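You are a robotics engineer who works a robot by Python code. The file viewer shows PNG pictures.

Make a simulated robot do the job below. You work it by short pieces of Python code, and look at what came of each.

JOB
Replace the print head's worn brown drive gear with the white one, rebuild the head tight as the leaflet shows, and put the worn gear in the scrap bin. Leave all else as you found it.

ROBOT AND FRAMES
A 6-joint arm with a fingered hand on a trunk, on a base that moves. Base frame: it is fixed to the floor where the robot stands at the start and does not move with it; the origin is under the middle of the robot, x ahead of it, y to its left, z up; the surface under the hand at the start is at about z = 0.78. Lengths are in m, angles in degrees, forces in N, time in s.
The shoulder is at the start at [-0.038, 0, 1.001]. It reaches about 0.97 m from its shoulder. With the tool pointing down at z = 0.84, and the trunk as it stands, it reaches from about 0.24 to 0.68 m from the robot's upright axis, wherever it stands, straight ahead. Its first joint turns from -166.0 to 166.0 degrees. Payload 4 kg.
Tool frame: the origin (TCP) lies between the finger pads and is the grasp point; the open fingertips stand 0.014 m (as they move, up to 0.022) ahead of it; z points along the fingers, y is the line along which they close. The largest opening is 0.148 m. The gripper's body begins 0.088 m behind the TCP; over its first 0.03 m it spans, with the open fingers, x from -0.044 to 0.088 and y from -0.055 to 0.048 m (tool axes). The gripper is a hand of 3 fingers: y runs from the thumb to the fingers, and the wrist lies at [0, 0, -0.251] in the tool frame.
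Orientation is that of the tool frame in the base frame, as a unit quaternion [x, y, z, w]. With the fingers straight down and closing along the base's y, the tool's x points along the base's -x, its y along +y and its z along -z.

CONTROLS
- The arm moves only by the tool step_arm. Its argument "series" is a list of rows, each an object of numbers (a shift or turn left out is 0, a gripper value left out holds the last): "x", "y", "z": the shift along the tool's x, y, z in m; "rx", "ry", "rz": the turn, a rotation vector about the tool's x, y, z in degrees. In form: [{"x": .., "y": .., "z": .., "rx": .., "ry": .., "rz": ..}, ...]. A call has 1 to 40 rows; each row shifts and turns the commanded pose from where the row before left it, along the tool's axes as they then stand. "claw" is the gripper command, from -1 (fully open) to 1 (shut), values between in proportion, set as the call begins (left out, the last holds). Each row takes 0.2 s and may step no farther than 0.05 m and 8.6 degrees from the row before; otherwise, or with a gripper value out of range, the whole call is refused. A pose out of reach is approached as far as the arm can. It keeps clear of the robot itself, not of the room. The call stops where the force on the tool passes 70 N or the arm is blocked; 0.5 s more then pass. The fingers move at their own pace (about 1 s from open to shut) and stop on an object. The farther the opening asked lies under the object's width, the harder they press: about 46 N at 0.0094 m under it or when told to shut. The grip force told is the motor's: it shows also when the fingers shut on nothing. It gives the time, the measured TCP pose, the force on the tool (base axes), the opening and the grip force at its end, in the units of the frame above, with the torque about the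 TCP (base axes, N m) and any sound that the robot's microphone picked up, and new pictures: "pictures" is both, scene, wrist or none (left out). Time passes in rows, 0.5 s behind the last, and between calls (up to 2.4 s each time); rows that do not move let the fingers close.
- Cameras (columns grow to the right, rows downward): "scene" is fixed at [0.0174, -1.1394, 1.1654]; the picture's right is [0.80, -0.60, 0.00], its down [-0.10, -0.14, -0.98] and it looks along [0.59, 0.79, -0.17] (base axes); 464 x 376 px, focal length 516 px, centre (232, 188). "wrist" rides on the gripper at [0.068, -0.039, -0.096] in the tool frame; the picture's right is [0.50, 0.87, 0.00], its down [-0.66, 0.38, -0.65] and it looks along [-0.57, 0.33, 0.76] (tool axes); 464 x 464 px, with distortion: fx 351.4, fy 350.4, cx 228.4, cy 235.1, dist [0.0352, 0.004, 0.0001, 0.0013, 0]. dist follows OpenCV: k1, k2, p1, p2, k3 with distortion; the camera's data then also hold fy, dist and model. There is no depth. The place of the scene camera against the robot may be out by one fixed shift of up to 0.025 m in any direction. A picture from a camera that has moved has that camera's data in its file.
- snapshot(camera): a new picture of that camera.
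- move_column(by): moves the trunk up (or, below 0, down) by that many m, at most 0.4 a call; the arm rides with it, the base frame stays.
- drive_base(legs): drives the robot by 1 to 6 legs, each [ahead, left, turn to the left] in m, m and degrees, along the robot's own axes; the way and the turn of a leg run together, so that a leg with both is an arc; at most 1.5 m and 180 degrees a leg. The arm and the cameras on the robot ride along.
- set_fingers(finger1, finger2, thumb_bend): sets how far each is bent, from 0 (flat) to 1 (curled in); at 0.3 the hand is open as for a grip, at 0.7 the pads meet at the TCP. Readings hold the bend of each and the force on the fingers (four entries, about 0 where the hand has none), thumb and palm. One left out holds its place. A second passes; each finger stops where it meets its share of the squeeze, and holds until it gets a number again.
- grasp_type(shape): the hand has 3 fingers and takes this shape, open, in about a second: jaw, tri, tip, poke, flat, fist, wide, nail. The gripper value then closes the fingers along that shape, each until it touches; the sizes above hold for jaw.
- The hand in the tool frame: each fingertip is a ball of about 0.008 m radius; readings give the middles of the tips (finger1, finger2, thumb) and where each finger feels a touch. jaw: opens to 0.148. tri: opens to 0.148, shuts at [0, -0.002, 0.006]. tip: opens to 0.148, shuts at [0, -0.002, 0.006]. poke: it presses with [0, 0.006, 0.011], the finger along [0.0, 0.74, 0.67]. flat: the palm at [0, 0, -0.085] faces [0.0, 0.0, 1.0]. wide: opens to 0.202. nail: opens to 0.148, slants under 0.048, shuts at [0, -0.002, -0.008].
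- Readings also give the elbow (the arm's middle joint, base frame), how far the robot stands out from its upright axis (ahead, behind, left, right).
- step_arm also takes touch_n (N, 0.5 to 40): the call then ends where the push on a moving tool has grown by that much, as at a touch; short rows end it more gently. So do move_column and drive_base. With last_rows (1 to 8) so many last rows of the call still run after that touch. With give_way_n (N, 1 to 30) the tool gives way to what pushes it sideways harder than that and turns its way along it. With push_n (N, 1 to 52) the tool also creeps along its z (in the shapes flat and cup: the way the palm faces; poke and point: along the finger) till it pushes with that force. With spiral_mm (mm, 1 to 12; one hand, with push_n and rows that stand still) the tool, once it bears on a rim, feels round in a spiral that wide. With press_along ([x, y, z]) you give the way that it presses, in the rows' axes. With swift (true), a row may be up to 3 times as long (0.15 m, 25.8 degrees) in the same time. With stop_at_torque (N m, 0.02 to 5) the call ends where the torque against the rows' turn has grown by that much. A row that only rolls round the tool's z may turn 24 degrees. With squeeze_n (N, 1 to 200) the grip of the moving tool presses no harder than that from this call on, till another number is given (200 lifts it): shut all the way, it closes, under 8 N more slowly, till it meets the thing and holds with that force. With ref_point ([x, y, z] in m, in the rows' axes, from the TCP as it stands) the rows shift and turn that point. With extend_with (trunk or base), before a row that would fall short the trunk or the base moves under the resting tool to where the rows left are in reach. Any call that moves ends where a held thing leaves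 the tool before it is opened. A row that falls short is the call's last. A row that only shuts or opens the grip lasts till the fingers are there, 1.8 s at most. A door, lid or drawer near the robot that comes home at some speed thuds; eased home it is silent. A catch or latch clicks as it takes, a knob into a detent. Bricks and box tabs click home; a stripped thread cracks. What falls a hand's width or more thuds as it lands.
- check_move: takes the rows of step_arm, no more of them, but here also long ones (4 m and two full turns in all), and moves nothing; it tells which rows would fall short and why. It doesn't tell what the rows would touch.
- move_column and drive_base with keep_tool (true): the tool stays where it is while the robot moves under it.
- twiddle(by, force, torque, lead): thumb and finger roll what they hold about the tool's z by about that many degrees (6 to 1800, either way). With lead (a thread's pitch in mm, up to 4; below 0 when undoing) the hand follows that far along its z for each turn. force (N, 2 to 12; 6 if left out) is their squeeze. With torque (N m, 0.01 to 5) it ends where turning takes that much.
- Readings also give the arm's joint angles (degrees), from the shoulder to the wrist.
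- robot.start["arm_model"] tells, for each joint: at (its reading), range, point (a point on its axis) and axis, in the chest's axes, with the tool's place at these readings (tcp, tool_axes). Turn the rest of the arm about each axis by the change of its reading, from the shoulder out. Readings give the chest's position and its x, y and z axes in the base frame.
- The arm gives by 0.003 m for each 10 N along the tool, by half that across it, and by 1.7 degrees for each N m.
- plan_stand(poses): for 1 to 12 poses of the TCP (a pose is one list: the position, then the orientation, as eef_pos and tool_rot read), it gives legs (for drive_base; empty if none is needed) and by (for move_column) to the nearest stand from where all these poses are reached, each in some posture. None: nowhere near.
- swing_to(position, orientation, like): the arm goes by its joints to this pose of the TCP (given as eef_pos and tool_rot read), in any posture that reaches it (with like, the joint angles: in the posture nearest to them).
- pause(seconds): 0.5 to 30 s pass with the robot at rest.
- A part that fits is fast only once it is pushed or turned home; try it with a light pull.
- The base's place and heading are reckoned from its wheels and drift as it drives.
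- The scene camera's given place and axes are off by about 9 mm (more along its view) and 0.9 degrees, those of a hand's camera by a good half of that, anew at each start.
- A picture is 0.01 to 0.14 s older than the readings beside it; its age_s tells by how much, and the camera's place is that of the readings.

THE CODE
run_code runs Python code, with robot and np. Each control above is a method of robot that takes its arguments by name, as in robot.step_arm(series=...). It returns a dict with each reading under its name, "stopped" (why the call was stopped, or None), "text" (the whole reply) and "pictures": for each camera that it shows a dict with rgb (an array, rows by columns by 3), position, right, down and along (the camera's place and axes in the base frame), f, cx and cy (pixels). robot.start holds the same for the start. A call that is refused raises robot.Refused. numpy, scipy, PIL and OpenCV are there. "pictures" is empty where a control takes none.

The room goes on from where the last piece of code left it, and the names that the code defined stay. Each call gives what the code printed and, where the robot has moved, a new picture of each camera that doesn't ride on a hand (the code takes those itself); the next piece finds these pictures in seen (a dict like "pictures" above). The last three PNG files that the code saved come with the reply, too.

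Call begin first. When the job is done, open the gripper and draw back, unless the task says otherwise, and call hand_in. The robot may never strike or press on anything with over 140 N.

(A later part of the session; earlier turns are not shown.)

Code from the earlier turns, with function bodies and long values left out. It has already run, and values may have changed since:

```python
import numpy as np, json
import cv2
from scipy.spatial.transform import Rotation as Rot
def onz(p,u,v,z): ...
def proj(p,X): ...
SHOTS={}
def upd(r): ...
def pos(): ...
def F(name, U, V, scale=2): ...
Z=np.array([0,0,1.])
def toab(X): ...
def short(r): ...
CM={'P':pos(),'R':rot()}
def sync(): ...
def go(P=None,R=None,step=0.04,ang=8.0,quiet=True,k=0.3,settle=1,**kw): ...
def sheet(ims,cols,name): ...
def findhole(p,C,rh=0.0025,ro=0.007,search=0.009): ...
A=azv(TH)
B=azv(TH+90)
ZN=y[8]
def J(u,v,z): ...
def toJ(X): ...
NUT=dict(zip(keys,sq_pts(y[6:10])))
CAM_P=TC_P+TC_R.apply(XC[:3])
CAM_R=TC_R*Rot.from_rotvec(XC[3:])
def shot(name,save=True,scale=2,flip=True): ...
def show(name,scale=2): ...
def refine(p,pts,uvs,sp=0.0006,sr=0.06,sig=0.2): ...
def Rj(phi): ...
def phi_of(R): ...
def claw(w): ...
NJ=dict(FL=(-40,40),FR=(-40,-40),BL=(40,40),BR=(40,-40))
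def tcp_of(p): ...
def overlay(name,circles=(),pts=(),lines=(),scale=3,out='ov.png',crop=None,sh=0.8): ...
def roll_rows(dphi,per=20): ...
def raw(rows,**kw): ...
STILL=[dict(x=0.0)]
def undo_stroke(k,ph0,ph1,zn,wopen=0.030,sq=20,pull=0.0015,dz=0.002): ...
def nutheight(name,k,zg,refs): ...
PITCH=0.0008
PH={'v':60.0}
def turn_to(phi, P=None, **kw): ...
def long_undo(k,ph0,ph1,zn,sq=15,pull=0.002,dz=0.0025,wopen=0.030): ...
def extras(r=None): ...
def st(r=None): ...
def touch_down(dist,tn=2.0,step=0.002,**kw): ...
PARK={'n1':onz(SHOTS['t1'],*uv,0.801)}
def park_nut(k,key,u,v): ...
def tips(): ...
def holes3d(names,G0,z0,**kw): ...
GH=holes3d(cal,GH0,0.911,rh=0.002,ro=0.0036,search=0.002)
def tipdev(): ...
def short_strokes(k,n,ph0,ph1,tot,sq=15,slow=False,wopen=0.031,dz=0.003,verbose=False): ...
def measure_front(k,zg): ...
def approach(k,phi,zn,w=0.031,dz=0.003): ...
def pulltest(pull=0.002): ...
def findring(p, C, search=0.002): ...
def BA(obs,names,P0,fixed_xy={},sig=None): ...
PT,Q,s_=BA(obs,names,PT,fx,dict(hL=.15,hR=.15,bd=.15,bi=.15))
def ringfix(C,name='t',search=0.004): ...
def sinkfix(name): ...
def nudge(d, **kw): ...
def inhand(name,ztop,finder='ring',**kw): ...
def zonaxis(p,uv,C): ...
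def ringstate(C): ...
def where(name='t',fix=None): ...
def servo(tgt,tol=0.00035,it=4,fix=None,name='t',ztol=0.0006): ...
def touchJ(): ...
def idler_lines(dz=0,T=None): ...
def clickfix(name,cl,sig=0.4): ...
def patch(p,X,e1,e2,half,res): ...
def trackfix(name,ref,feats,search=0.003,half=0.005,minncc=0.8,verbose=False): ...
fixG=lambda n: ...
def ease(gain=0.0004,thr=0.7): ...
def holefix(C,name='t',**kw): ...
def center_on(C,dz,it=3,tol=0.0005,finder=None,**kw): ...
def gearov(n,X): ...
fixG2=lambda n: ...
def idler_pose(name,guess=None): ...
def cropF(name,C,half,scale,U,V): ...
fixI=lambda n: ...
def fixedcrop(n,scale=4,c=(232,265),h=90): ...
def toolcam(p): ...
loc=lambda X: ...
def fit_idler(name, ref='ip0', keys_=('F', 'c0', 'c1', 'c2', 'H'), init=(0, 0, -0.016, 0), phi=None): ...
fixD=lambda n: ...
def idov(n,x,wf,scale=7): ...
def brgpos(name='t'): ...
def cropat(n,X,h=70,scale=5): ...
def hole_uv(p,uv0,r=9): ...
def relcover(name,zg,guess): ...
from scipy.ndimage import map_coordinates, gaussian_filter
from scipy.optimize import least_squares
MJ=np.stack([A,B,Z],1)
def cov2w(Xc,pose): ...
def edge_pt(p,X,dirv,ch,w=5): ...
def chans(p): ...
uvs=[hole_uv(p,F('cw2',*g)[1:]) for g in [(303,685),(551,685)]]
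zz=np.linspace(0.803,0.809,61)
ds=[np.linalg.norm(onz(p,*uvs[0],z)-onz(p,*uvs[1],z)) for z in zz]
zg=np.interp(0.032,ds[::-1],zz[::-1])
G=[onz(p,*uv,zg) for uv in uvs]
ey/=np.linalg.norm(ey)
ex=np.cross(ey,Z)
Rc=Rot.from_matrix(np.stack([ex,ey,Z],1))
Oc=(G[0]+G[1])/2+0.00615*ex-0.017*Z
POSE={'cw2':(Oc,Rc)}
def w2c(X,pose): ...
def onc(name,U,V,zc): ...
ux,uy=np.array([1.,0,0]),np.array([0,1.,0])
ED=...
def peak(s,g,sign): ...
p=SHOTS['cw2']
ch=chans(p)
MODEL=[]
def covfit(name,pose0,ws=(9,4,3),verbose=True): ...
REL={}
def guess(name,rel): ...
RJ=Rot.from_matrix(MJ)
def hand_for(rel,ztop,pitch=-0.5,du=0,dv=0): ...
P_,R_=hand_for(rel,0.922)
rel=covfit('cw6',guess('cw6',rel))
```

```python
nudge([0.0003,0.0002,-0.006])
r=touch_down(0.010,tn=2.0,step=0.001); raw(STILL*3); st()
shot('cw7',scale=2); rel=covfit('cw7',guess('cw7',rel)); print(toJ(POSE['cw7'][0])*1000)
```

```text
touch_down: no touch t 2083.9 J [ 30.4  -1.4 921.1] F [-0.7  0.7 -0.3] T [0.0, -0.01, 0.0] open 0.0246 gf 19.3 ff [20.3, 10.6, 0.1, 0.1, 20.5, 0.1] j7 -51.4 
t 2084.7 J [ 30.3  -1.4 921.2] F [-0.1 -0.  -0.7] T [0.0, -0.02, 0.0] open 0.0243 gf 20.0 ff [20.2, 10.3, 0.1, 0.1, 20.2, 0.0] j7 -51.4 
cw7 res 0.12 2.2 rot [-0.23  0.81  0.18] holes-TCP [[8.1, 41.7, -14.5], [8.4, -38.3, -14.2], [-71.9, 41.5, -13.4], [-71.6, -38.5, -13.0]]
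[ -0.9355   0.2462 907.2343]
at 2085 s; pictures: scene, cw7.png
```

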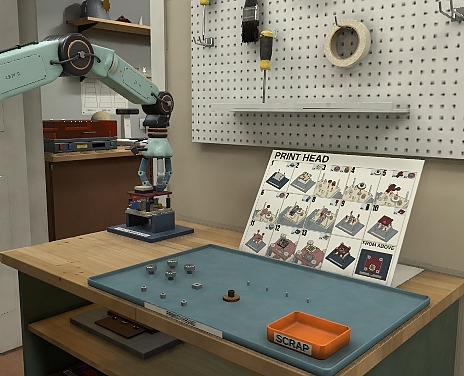

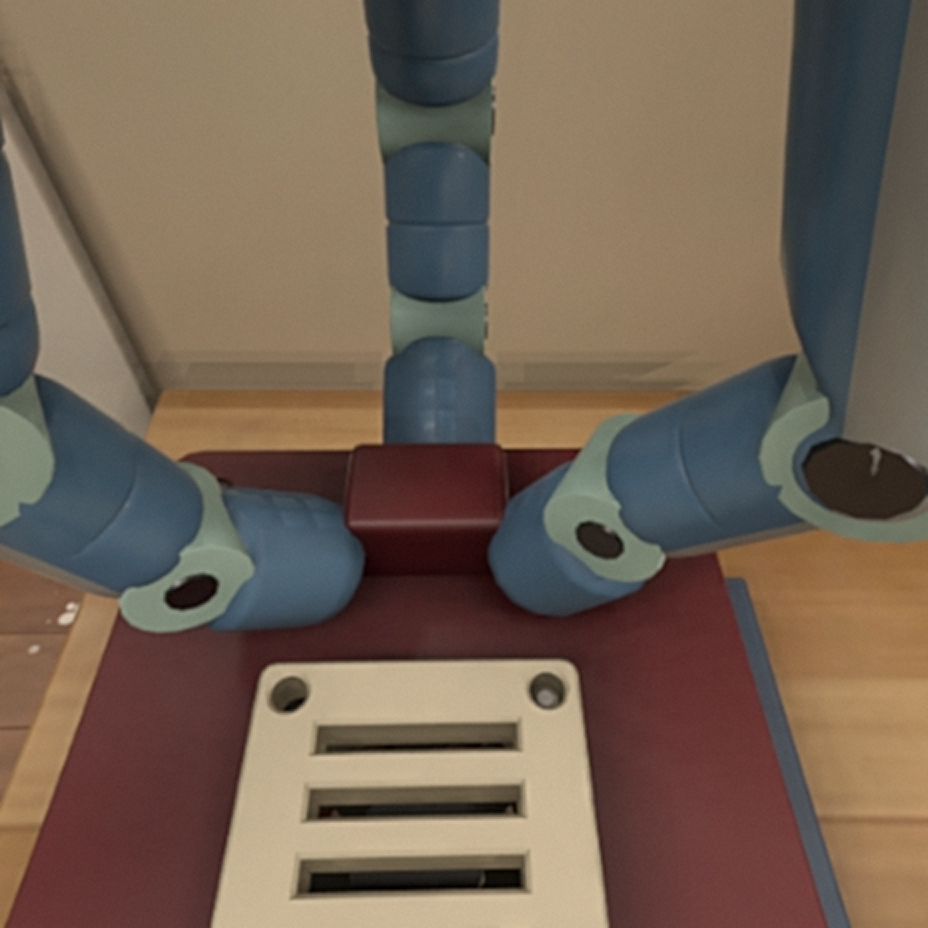

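```python
nudge([0.0005,0,-0.001])
r=touch_down(0.007,tn=2.0,step=0.001); raw(STILL*3); st()
shot('cw8',save=False); rel=covfit('cw8',guess('cw8',rel)); print(toJ(POSE['cw8'][0])*1000)
if not r['stopped'] and np.degrees((RJ.inv()*POSE['cw8'][1]).as_rotvec())[1]<2.5:
    r=touch_down(0.008,tn=2.5,step=0.001); raw(STILL*3); st()
shot('cw9',scale=2); rel=covfit('cw9',guess('cw9',rel)); print(toJ(POSE['cw9'][0])*1000)
```

```text
touch_down: no touch t 2087.1 J [ 31.7  -1.8 912.3] F [-0.4  0.5 -0.9] T [-0.01, 0.0, -0.04] open 0.0243 gf 20.5 ff [20.7, 9.4, 0.1, 0.0, 20.4, 0.0] j7 -51.4 
t 2088.2 J [ 31.7  -1.8 912.3] F [-0.2  0.3 -0.8] T [0.03, -0.01, -0.02] open 0.0244 gf 20.7 ff [21.0, 9.5, 0.0, 0.0, 20.4, 0.0] j7 -51.4 
cw8 res 0.18 3.0 rot [-0.27  1.53 -0.12] holes-TCP [[8.3, 41.7, -14.8], [8.1, -38.3, -14.4], [-71.7, 41.8, -12.6], [-71.9, -38.2, -12.3]]
[ -0.0399  -0.5841 899.5888]
touch_down: stopped in row 8: the force on the tool changed by t 2090.2 J [ 31.   -3.3 909.3] F [ 0.   0.1 -1.1] T [0.0, -0.02, -0.04] open 0.0236 gf 20.4 ff [20.3, 8.4, 0.0, 0.1, 18.7, 0.0] j7 -51.4 
t 2091.3 J [ 31.   -3.3 909.4] F [-0.2  1.  -1. ] T [0.03, -0.02, -0.02] open 0.0236 gf 19.8 ff [20.4, 8.3, 0.0, 0.1, 18.7, 0.0] j7 -51.4 
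cw9 res 0.14 2.7 rot [-0.05 -0.02 -0.18] holes-TCP [[8.2, 41.3, -13.2], [7.9, -38.7, -13.1], [-71.8, 41.5, -13.2], [-72.1, -38.5, -13.2]]
[ -0.5819  -0.8617 895.5449]
at 2091 s; pictures: scene, cw9.png
```

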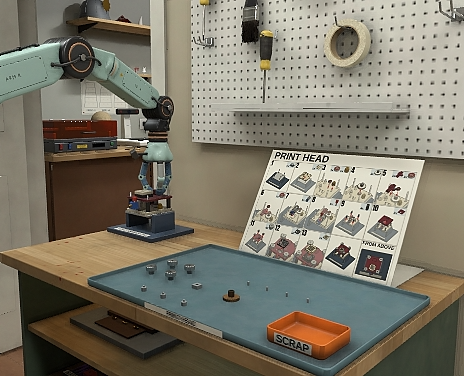

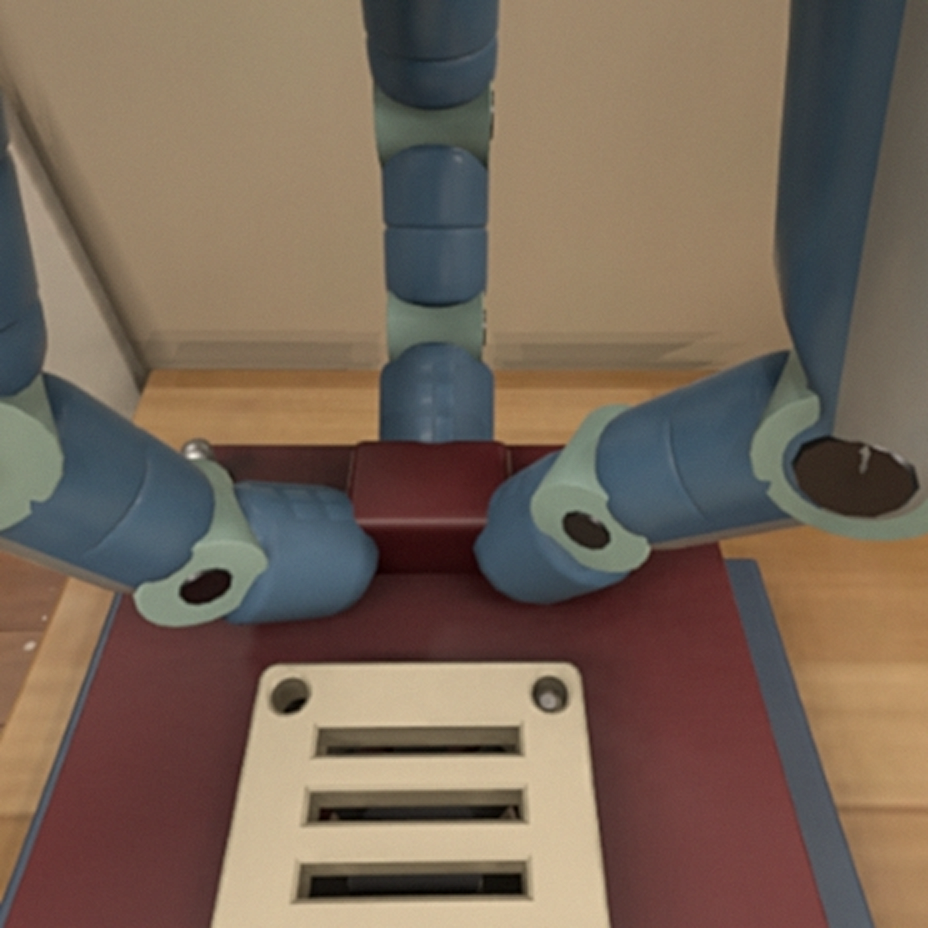

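```python
nudge([0,0.0003,-0.0008]); st()
raw(STILL*4,claw=claw(0.036),squeeze_n=10); st(); tips()
raw([dict(z=-0.004)]*8+STILL); st()
go(J(0.01,0,0.963),Rj(0),step=0.015); raw(STILL*3,claw=-1)
go(*SHOTS['cv0']['cmd']); shot('cx0',save=False)
sheet([cv2.resize(np.ascontiguousarray(SHOTS[n]['rgb'][::-1,::-1][170:464,70:400]),None,fx=2.2,fy=2.2,interpolation=cv2.INTER_CUBIC) for n in ['cv0','cx0']],2,'cmp.png'); show('cx0',3)
```

```text
t 2092.4 J [ 31.7  -1.8 907.9] F [-0.1  0.2 -0.7] T [0.01, -0.01, -0.03] open 0.0243 gf 20.3 ff [20.2, 8.7, 0.0, 0.0, 19.2, 0.0] j7 -51.4 
t 2094.1 J [ 31.1  -1.7 907.2] F [-0.2  0.2  0.4] T [0.03, 0.04, 0.0] open 0.0345 gf 0.2 ff [1.4, 0.0, 0.0, 0.0, 0.3, 0.1] j7 -51.5 
tips r [24.1 24.6 24.3] ang [ 31. 150. -90.] z [4.7 5.6 4.6] ff [1.4, 0.0, 0.0, 0.0, 0.3, 0.1] bend [0.61, 0.61, 0.61]
t 2095.9 J [ 32.2  -1.9 938.4] F [-0.5 -0.5  1.1] T [-0.04, 0.0, 0.02] open 0.0374 gf 0.0 ff [0.0, 0.0, 0.0, 0.0, 0.1, 0.0] j7 -51.5
at 2100 s; pictures: scene, cmp.png, cx0.png
```

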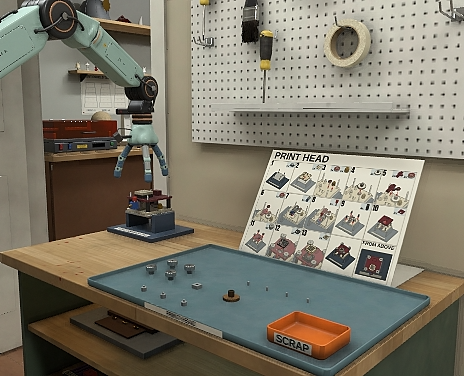

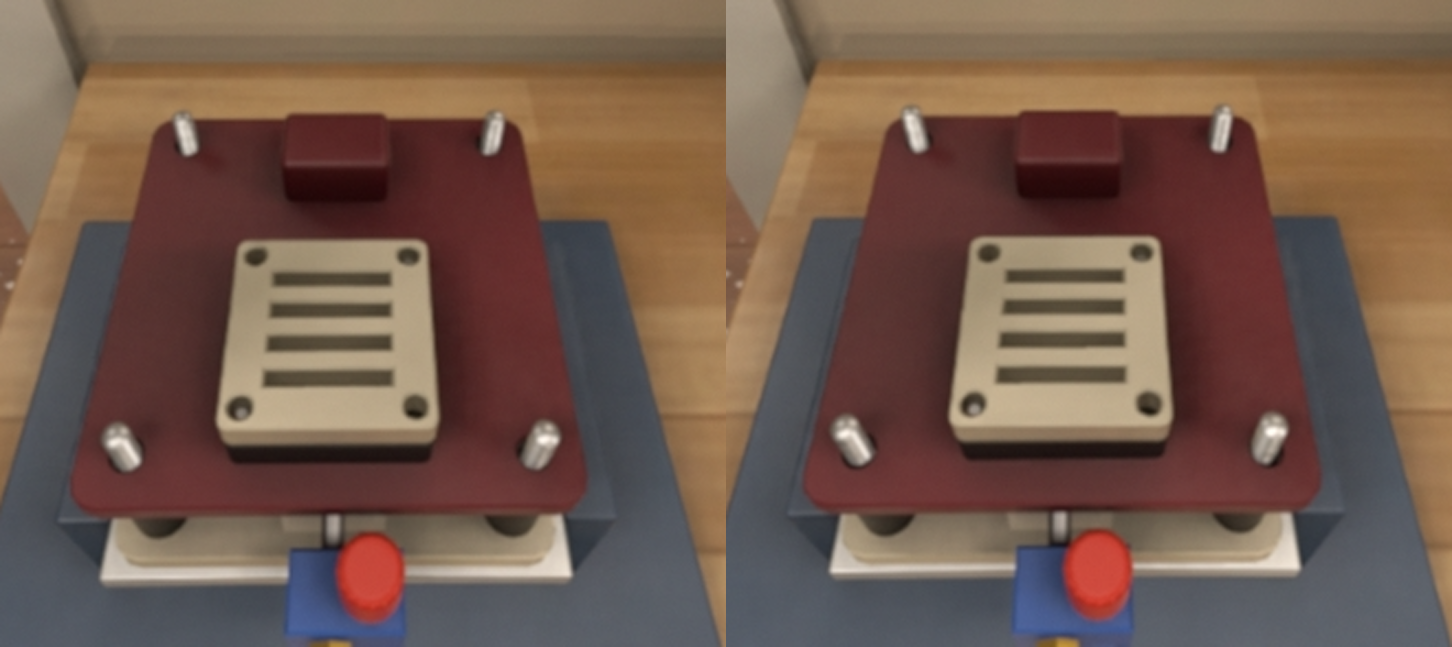

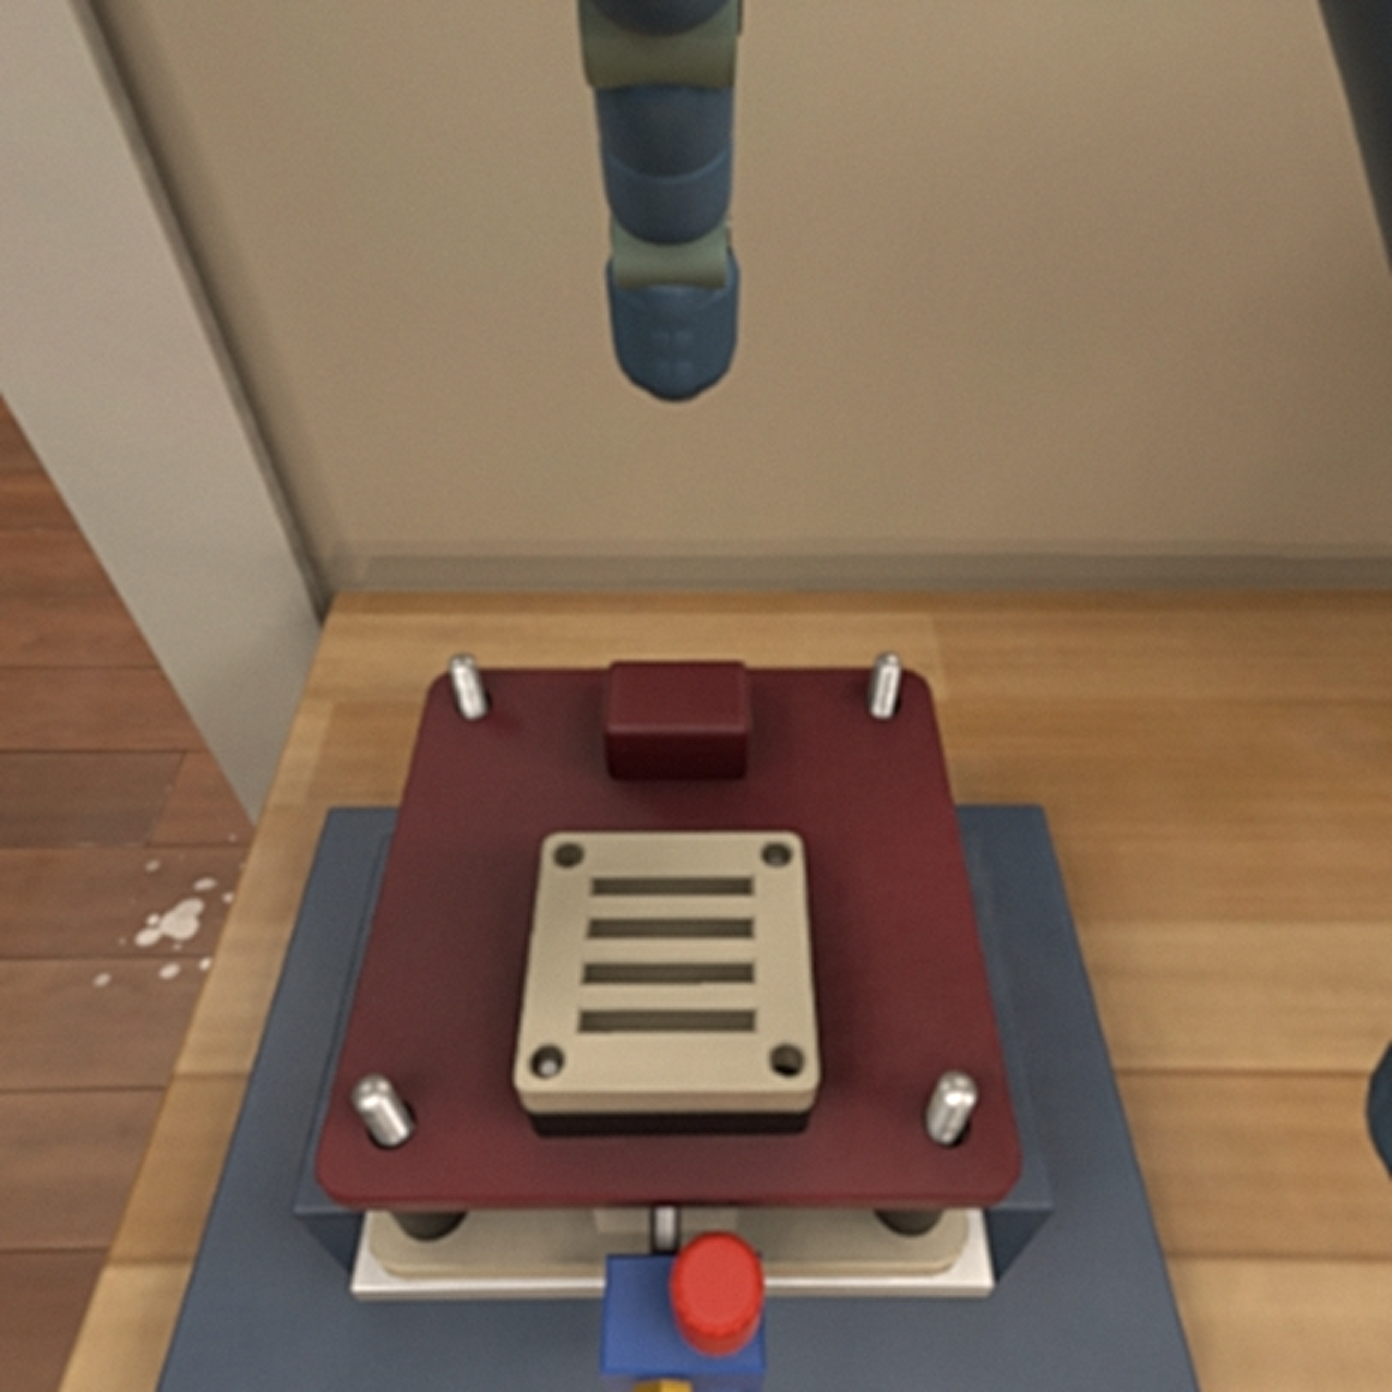

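```python
FE_S=[PT[k] for k in ('sBL','sBR','sFL','sFR')]
def grillepos(name,ref='cv0'):
    n=trackfix(name,ref,FE_S+FE_J,half=0.004,minncc=0.7) if name!=ref else 0
    p=SHOTS[name]; out={}
    for k,g in GH.items():
        uv=hole_uv(p,proj(p,g)[0],r=6); out[k]=((toJ(onz(p,*uv,0.911))-toJ(g))*1000)[:2].round(2)
    return n,out
FE_J=[]
for n in ['cv0','cx0']: print(n,grillepos(n))
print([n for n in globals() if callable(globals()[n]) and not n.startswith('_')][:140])
```

```text
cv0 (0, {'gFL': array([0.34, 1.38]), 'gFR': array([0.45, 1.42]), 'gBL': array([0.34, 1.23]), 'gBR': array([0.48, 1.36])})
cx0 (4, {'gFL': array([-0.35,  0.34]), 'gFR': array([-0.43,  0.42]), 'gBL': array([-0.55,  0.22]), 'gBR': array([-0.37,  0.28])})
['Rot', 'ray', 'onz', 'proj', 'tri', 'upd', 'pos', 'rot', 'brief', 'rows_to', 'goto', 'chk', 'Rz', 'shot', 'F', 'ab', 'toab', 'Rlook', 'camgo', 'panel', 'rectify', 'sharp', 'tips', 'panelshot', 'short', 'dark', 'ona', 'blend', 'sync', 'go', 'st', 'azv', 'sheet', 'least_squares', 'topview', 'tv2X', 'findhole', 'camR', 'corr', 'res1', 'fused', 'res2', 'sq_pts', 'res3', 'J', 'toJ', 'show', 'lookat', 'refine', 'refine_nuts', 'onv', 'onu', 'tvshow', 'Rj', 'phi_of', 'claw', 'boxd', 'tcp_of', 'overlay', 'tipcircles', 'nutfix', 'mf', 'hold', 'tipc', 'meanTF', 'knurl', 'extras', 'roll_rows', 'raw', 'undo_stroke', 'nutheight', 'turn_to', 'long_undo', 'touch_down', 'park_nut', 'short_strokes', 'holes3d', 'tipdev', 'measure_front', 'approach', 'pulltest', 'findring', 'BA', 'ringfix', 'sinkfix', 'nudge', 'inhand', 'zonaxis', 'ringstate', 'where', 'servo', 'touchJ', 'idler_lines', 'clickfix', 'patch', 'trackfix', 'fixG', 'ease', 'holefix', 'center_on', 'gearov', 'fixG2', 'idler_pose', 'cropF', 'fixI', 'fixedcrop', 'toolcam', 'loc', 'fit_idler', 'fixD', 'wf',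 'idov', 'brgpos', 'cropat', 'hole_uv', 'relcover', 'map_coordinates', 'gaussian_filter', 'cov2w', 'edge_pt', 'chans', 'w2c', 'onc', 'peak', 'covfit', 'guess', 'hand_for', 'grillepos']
at 2100 s; pictures: none, as the robot has not moved
```

```python
clickfix('cx0',{'sBL':(462.5,667),'sBR':(887,665),'sFL':(372.5,1094),'sFR':(957,1090)})
print(grillepos('cx0','cx0'))
overlay('cx0',pts=FE_S+list(GH.values()),circles=[(x,0.0025,(x-SHOTS['cx0']['position'])/np.linalg.norm(x-SHOTS['cx0']['position'])) for x in FE_S]+[(J(a*0.04,b*0.04,0.894),0.0035) for a in(-1,1) for b in (-1,1)],scale=4,crop=(J(-0.01,0,0.9),520))
```

```text
cx0 tcp [-21.21  -0.6  962.85] res px [[-0.1, 0.2], [-0.1, 0.3], [-0.1, 0.0], [0.2, -0.4]]
(0, {'gFL': array([-0.34, -0.29]), 'gFR': array([-0.41, -0.35]), 'gBL': array([-0.38, -0.43]), 'gBR': array([-0.22, -0.5 ])})
at 2100 s; pictures: ov.png
```

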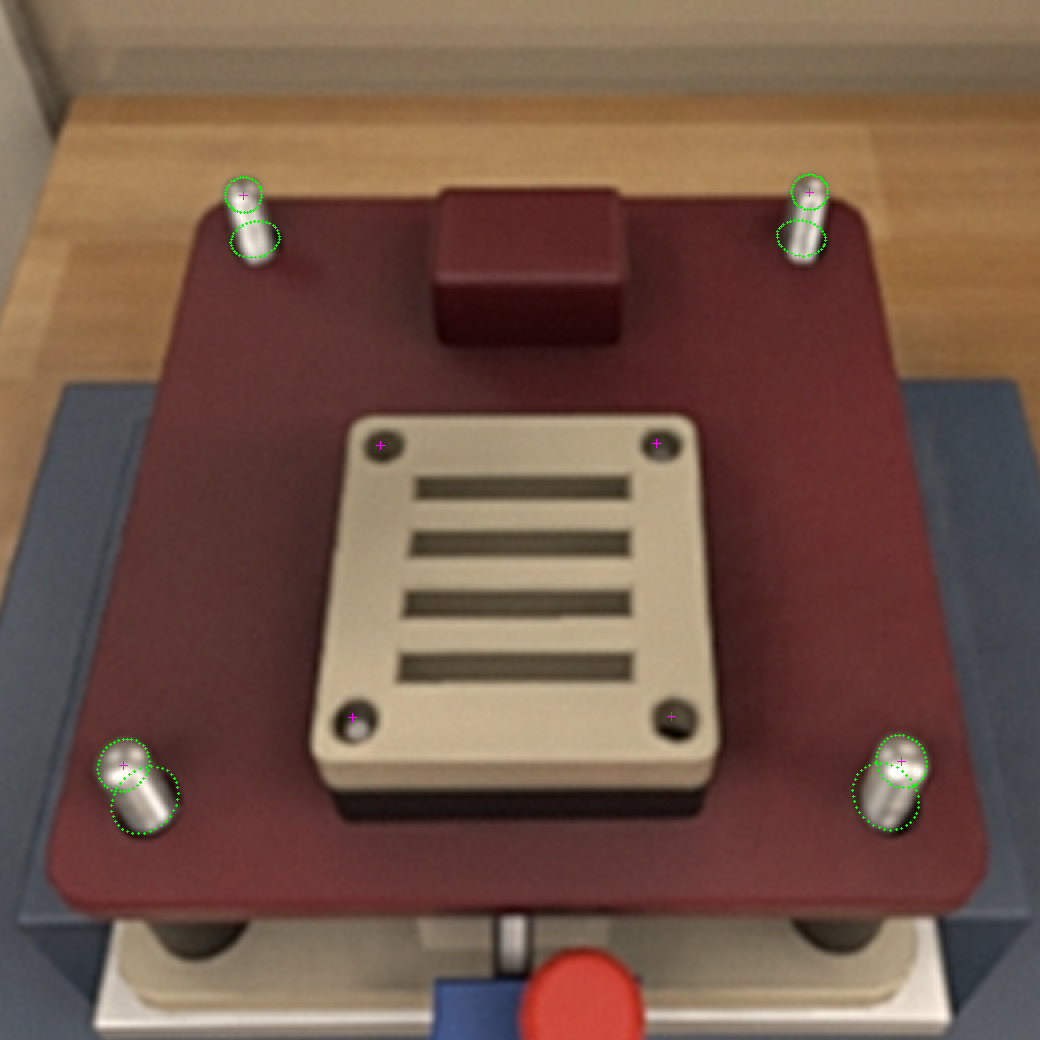

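```python
ns=['h0','h1','u','m','t1','tr1','tr2','tr3','h2','m0','m1','m2','m3']
for n in ns:
    T,R=tcp_of(SHOTS[n]); print(n,SHOTS[n]['r']['time'],(toJ(T)*1000).round(1),round(phi_of(R)),SHOTS[n]['r']['opening'])
sheet([cv2.resize(np.ascontiguousarray(SHOTS[n]['rgb'][::-1,::-1]),None,fx=0.8,fy=0.8) for n in ns[:12]],4,'cmp.png')
print(ZN,PITCH,{k:(toJ(v)*1000).round(2) for k,v in NUT.items()})
```

```text
h0 221.7 [ 39.4 -38.9 943.2] 15 0.0307
h1 1797.7 [-343.3 -392.8  823.3] -90 0.025
u 411.2 [ 41.6 -40.5 917.1] 15 0.0309
m 842.7 [-29.2  -1.  965.5] 0 0.0986
t1 1897.0 [-259.5 -559.2  829.5] -82 0.0256
tr1 460.5 [-299.4 -421.4  900.7] -90 0.1474
tr2 463.3 [-329.  -499.4  869.6] 0 0.1474
tr3 467.6 [-301.1 -520.6  871. ] -150 0.1474
h2 1787.6 [-343.6 -392.3  801.5] -90 0.0113
m0 663.1 [-19.2 -19.7 965.7] 30 0.1473
m1 666.1 [-29.6   0.2 959.9] -60 0.1473
m2 669.6 [ -9.5   0.6 959.9] -170 0.1473
m3 677.1 [-19.    1.  960.3] 80 0.1473
0.911939457905275 0.0008 {'FL': array([-40.  ,  40.  , 911.94]), 'FR': array([-40.  , -40.  , 911.94]), 'BL': array([ 40.  ,  40.  , 911.94]), 'BR': array([ 40.  , -40.  , 911.94])}
at 2100 s; pictures: cmp.png
```

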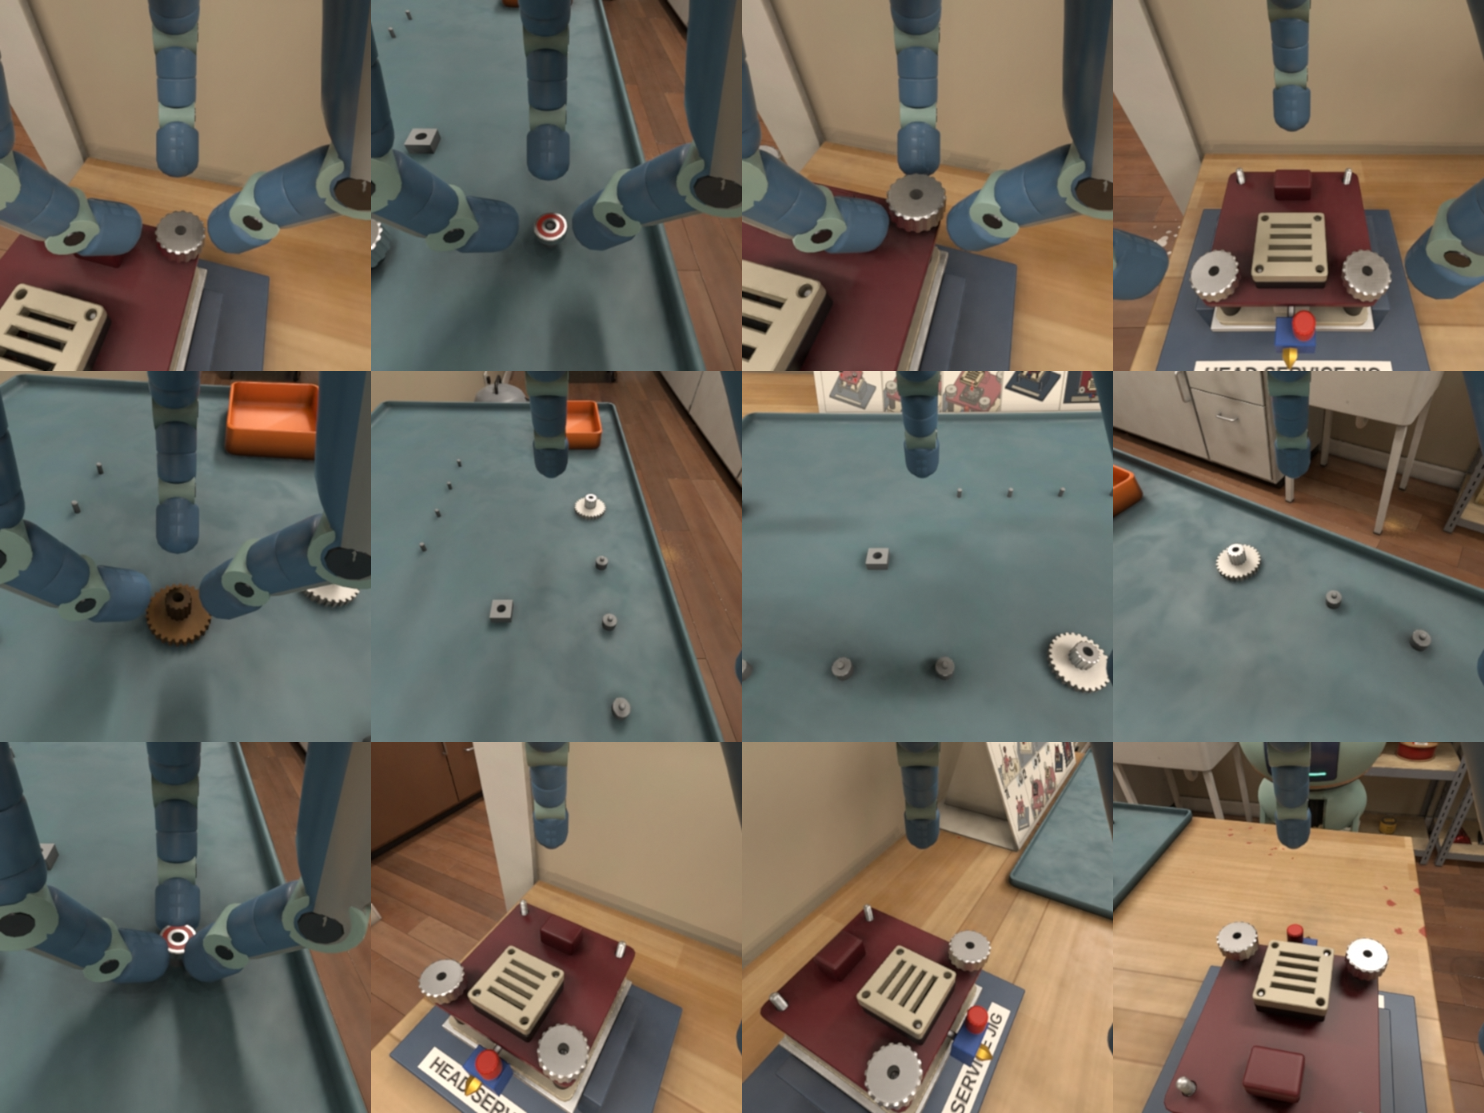

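```python
GH2={k:g+(-0.00034*A-0.00039*B) for k,g in GH.items()}
def fetch_nut(key):
    u,v,_=toJ(PARK[key]); C=PARK[key].copy(); C[2]=0.801
    go(CM['P']*[1,1,0]+[0,0,0.965],settle=0); turn_to(-20,claw=claw(0.033))
    go(J(-0.08,-0.18,0.965),settle=0); go(J(u,v,0.87),settle=0); go(J(u,v,0.825),step=0.02)
    e=center_on(C,0.024,search=0.005)
    if e is None: raise RuntimeError('nut not seen')
    r=touch_down(0.021,tn=3,step=0.004); raw(STILL)
    e=center_on(C,0.003,it=2,search=0.005)
    raw(STILL*6,claw=1,squeeze_n=15); st(); tips()
    raw([dict(z=-0.004)]*6+STILL); shot('nh',save=False); X,o,s_=inhand('nh',0.003,'hole',search=0.005); print('in hand',(o*1000).round(2),s_); st()
    return o
o=fetch_nut('n1'); show('nh')
```

```text
centered [ 0.96 -0.37 -0.09] 3
touch_down: no touch t 2109.7 J [-198.8 -320.6  803.6] F [ 0.1 -0.  -0.1] T [-0.01, 0.02, 0.01] open 0.0328 gf 0.1 ff [0.1, 0.0, 0.0, 0.1, 0.1, 0.0] j7 -74.0 
centered [-0.39 -0.05  0.61] 1
t 2112.5 J [-199.5 -322.   804.3] F [-0.1  0.   0.1] T [0.0, -0.05, 0.0] open 0.0203 gf 10.7 ff [9.6, 9.3, 0.0, 0.1, 9.6, 0.0] j7 -74.1 
tips r [16.5 17.9 17.5] ang [ 31. 150. -90.] z [5.8 5.8 5.5] ff [9.6, 9.3, 0.0, 0.1, 9.6, 0.0] bend [0.65, 0.65, 0.64]
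in hand [-1.58  0.39  3.  ] 0.86103725
t 2114.1 J [-199.4 -322.9  828.9] F [-0.6 -0.5  0. ] T [0.0, -0.02, -0.02] open 0.0206 gf 10.3 ff [9.3, 9.5, 0.0, 0.1, 10.8, 0.0] j7 -73.8
at 2114 s; pictures: scene, nh.png
```

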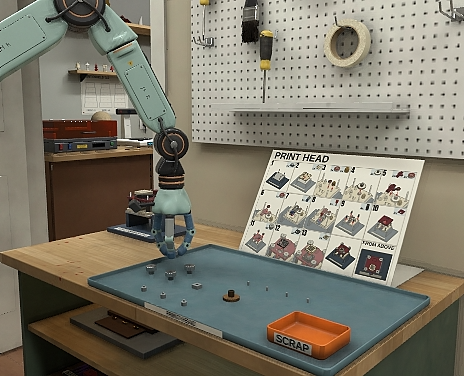

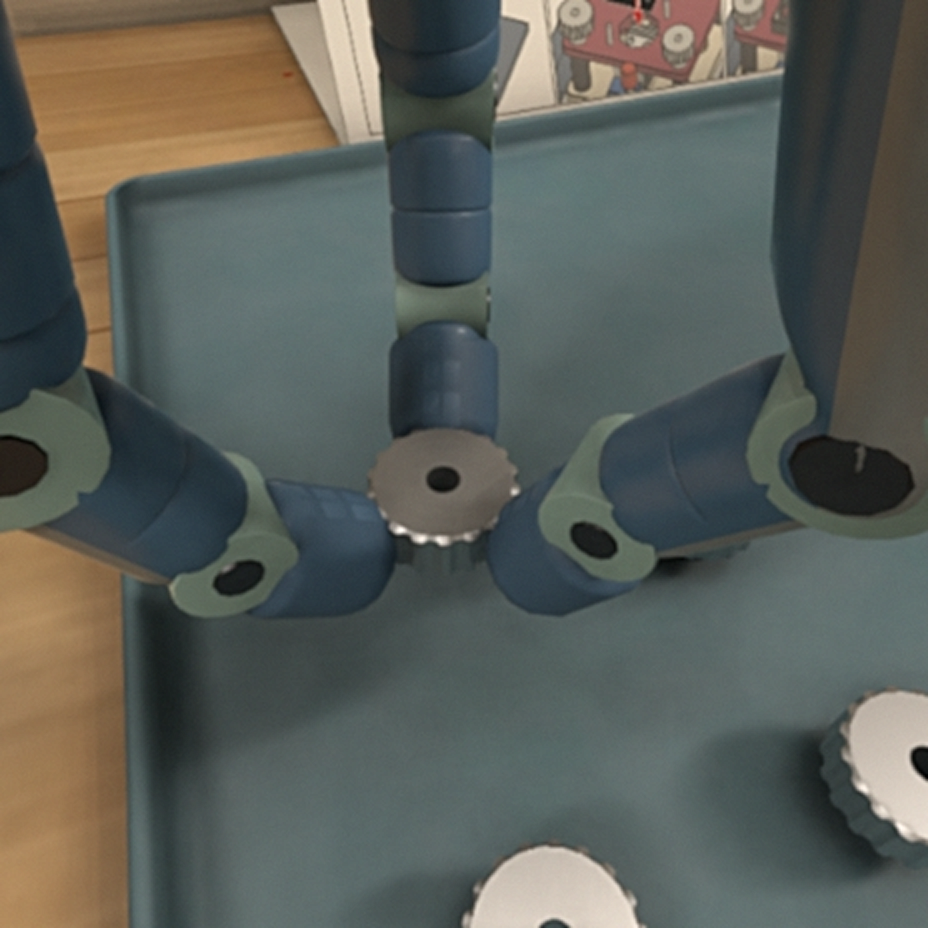

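```python
X,o,s_=inhand('nh',0.003,'hole',search=0.005)
im1=overlay('nh',circles=[(X,0.012),(X,0.0025),(X-0.010*Z,0.012)],scale=6,crop=(X,330),out=None)
uv,_=findhole(SHOTS['h0'],NUT['BR']); X0=onz(SHOTS['h0'],*uv,ZN)
im2=overlay('h0',circles=[(X0,0.012),(X0,0.0025),(X0-0.010*Z,0.012)],scale=6,crop=(X0,330),out=None)
sheet([im1,im2],2,'cmp.png'); print(CAM_P,CAM_R.as_matrix().round(3))
```

```text
[ 0.0607 -0.041  -0.0877] [[ 0.501 -0.651 -0.571]
 [ 0.866  0.375  0.332]
 [-0.002 -0.66   0.751]]
at 2114 s; pictures: cmp.png
```

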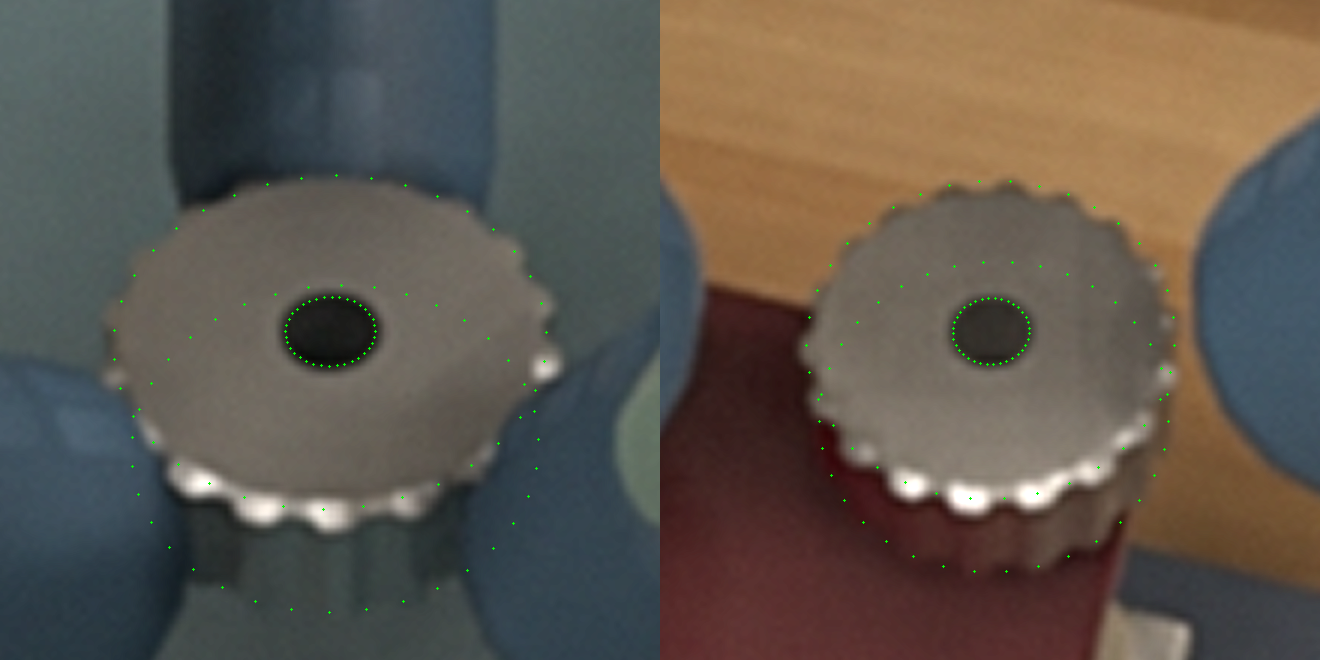

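```python
def headfix(name,nuts=()):
    p=SHOTS[name];P_=[];U=[]
    for g,X in GH2.items():
        uv0=proj(p,X)[0]
        if uv0.min()<15 or uv0.max()>449: continue
        uv,s_=findhole(p,X,rh=0.002,ro=0.0036,search=0.003)
        if uv is not None and s_>0.25: P_.append(X);U.append(uv)
    if P_: SHOTS[name],s_=refine(p,P_,U)
    return len(P_)
go(CM['P']*[1,1,0]+[0,0,0.87],step=0.02,settle=0); go(J(-0.08,-0.18,0.965),settle=0); go(J(0.04,-0.04,0.965)); turn_to(15)
go(J(0.04,-0.04,0.944),step=0.01); st()
shot('na',save=False); print(toJ(tcp_of(SHOTS['na'])[0])*1000,headfix('na'),toJ(tcp_of(SHOTS['na'])[0])*1000)
X,o,s_=inhand('na',0.002,'hole',search=0.005); print(toJ(X)*1000,o*1000)
overlay('na',circles=[(X,0.012)]+[(g,0.002) for g in GH2.values()]+[(J(0.04,-0.04,0.8935),0.0035)],pts=FE_S,scale=3)
```

```text
t 2120.9 J [ 40.8 -39.3 944.1] F [-0.4  0.1 -0.8] T [0.03, 0.0, -0.02] open 0.0205 gf 10.9 ff [8.1, 9.5, 0.0, 0.0, 11.2, 0.0] j7 -70.4 
[ 40.6692 -38.7374 944.9483] 2 [ 41.1075 -39.0403 944.6239]
[ 42.361  -39.6501 942.6239] [-1.3689 -0.2597  2.0005]
at 2121 s; pictures: scene, ov.png
```

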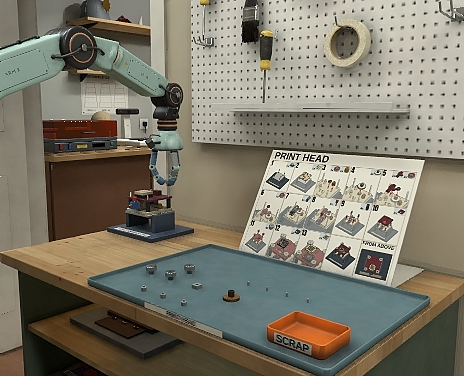

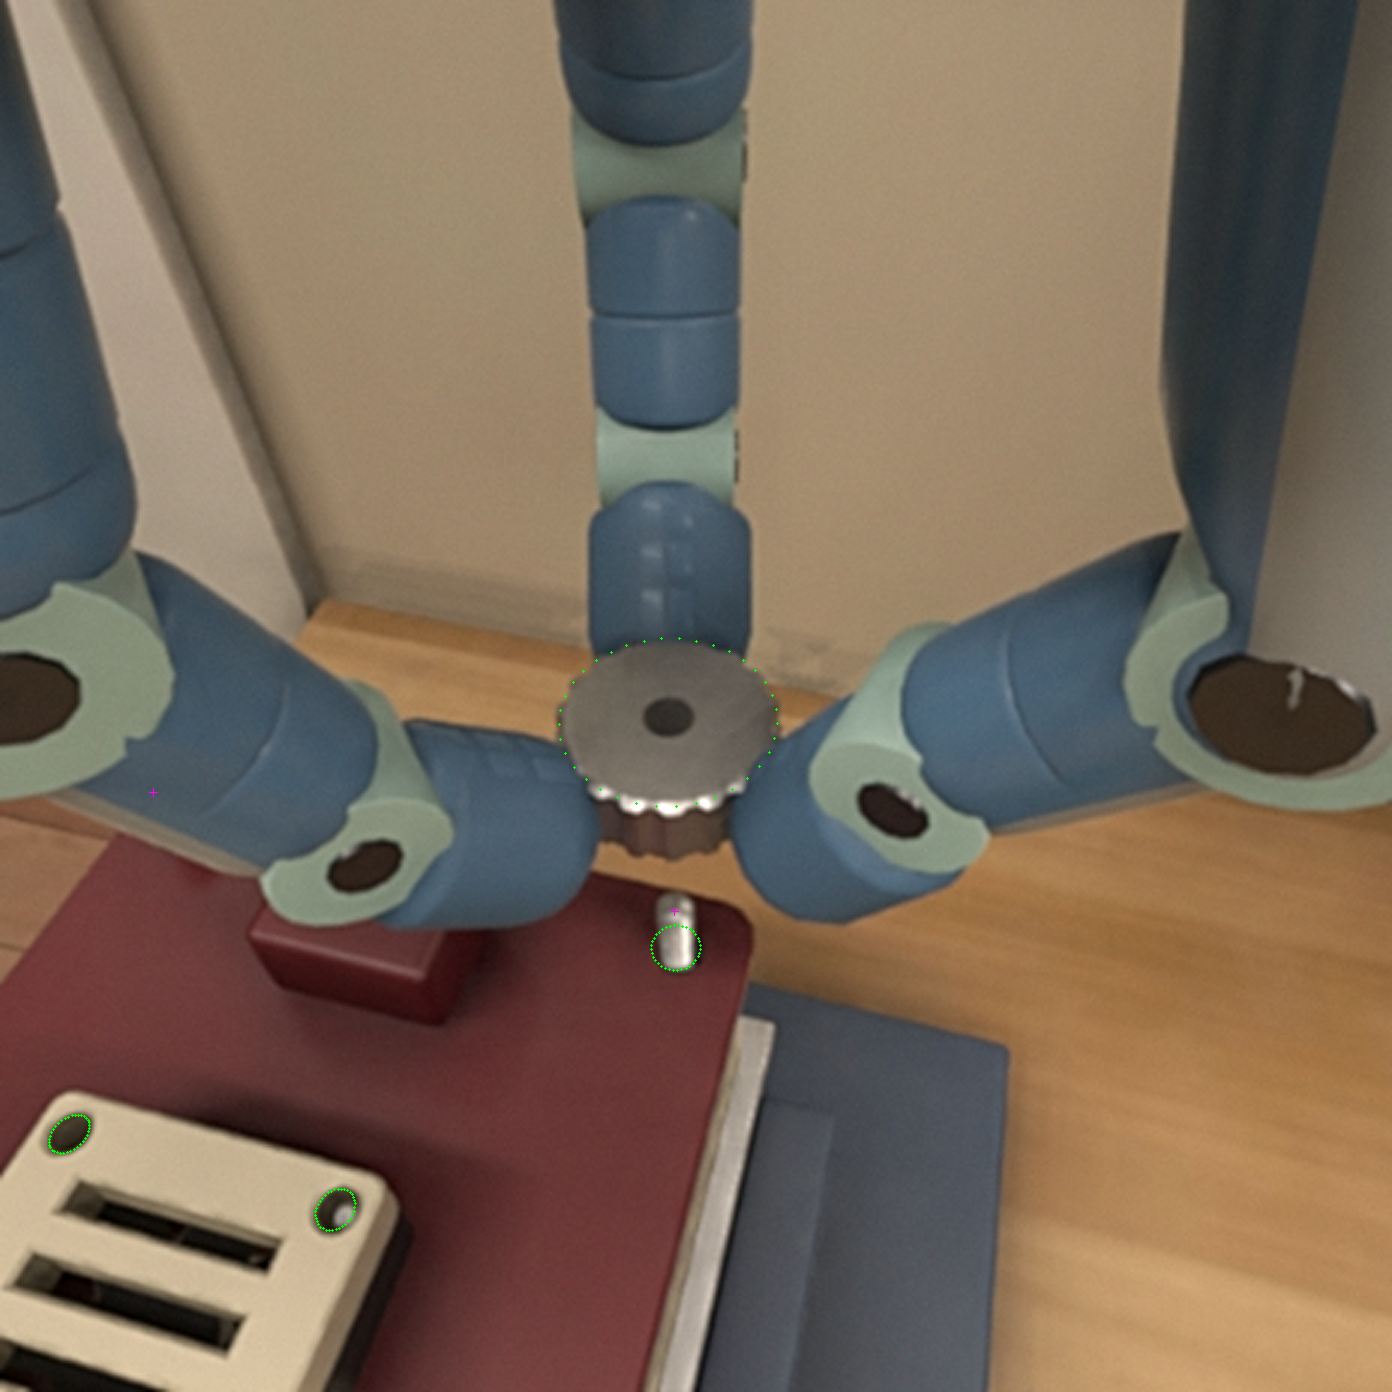

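```python
def nutpos(name='na',d=0.0017):
    shot(name,save=False); n=headfix(name); X,o,s_=inhand(name,d,'hole',search=0.005); return toJ(X),n,o
def over_stud(k,d=0.0017):
    c=np.array(NJ[k])/1000; tgt=np.array([c[0],c[1],0.9272])
    for i in range(6):
        w,n,o=nutpos(d=d); e=tgt-w
        if np.abs(e[:2]).max()<0.0004 and abs(e[2])<0.001: break
        if i<5: nudge(e*(0.95 if i==0 else 0.8))
    print('over',(w*1000).round(2),n,(o*1000).round(2),i); st()
over_stud('BR')
r=touch_down(0.016,tn=2.5,step=0.001); raw(STILL*3); st()
w,n,o=nutpos('nb'); print((w*1000).round(2),n,o*1000); show('nb')
```

```text
over [ 39.73 -40.03 927.3 ] 1 [-0.83 -0.35  1.7 ] 5
t 2124.6 J [ 38.9 -39.5 928.6] F [ 0.  -0.1 -0.6] T [0.01, -0.04, -0.01] open 0.0204 gf 10.3 ff [7.2, 10.0, 0.1, 0.0, 11.1, 0.0] j7 -70.4 
touch_down: stopped in row 16: the force on the tool changed b t 2128.4 J [ 40.3 -39.2 916.3] F [-0.   0.4  0.3] T [0.01, -0.01, -0.01] open 0.0208 gf 12.5 ff [8.9, 11.5, 0.1, 0.0, 13.1, 0.0] j7 -70.4 
t 2129.2 J [ 40.3 -39.2 916.4] F [0.3 0.4 0.9] T [-0.01, 0.02, 0.01] open 0.0208 gf 10.2 ff [7.9, 10.9, 0.1, 0.0, 11.8, 0.1] j7 -70.4 
[ 40.89 -39.86 914.13] 1 [-1.0974  0.092   1.7002]
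at 2129 s; pictures: scene, nb.png
```

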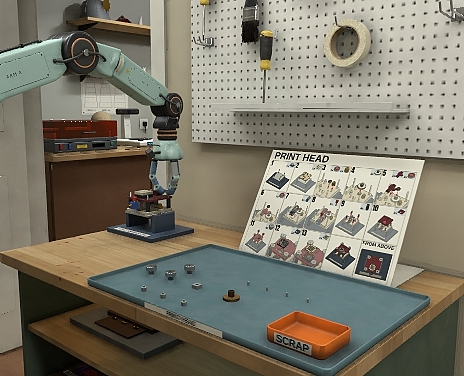

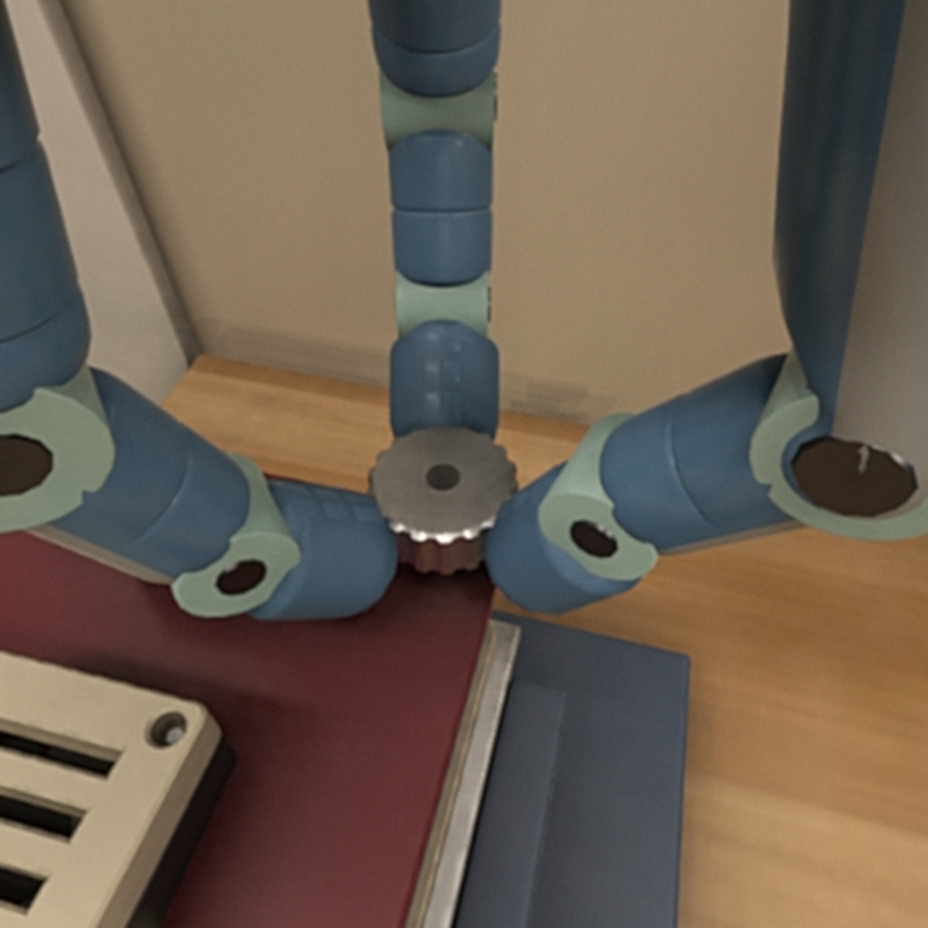

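```python
def push_turn(ph1,pn=3,per=15,**kw):
    P0=CM['P'].copy(); ph0=PH['v']
    r=upd(robot.step_arm(series=roll_rows(ph1-ph0,per)+STILL,push_n=pn,**kw))
    if r['stopped'] or short(r):
        sync(); PH['v']=ph0+((phi_of(CM['R'])-ph0+30)%-360-30 if False else -((ph0-phi_of(CM['R'])+30)%360-30)); print('STOP',r['stopped'],short(r))
    else:
        CM['R']=Rj(ph1); PH['v']=ph1; CM['P']=np.array([P0[0],P0[1],pos()[2]])
    st(); return r
print(PH,toJ(CM['P'])*1000)
r=push_turn(-85,stop_at_torque=0.15); print(tipdev())
r=push_turn(-200,stop_at_torque=0.15) if not r['stopped'] else r; print(tipdev(),PH)
free=pulltest(0.0015); st()
```

```text
{'v': 15} [ 39.2471 -39.9837 916.3   ]
t 2131.2 J [ 38.9 -39.6 914.4] F [-0.4  0.2  1.6] T [0.04, 0.01, 0.03] open 0.0198 gf 15.4 ff [11.6, 12.4, 0.0, 0.0, 10.6, 0.1] j7 29.6 
[-5.  3. -1.]
t 2133.2 J [ 40.5 -39.7 913.1] F [3.4 1.  2.7] T [0.03, -0.01, 0.01] open 0.02 gf 15.1 ff [13.5, 12.8, 0.1, 0.0, 11.0, 0.0] j7 144.6 
[-3.  3. -1.] {'v': -200}
pull 2.8 -2.5 False
t 2136.4 J [ 40.5 -39.  913.9] F [5.  0.9 3. ] T [-0.02, -0.06, 0.01] open 0.0191 gf 15.4 ff [14.5, 13.9, 0.0, 0.0, 8.4, 0.0] j7 144.6
at 2136 s; pictures: scene
```

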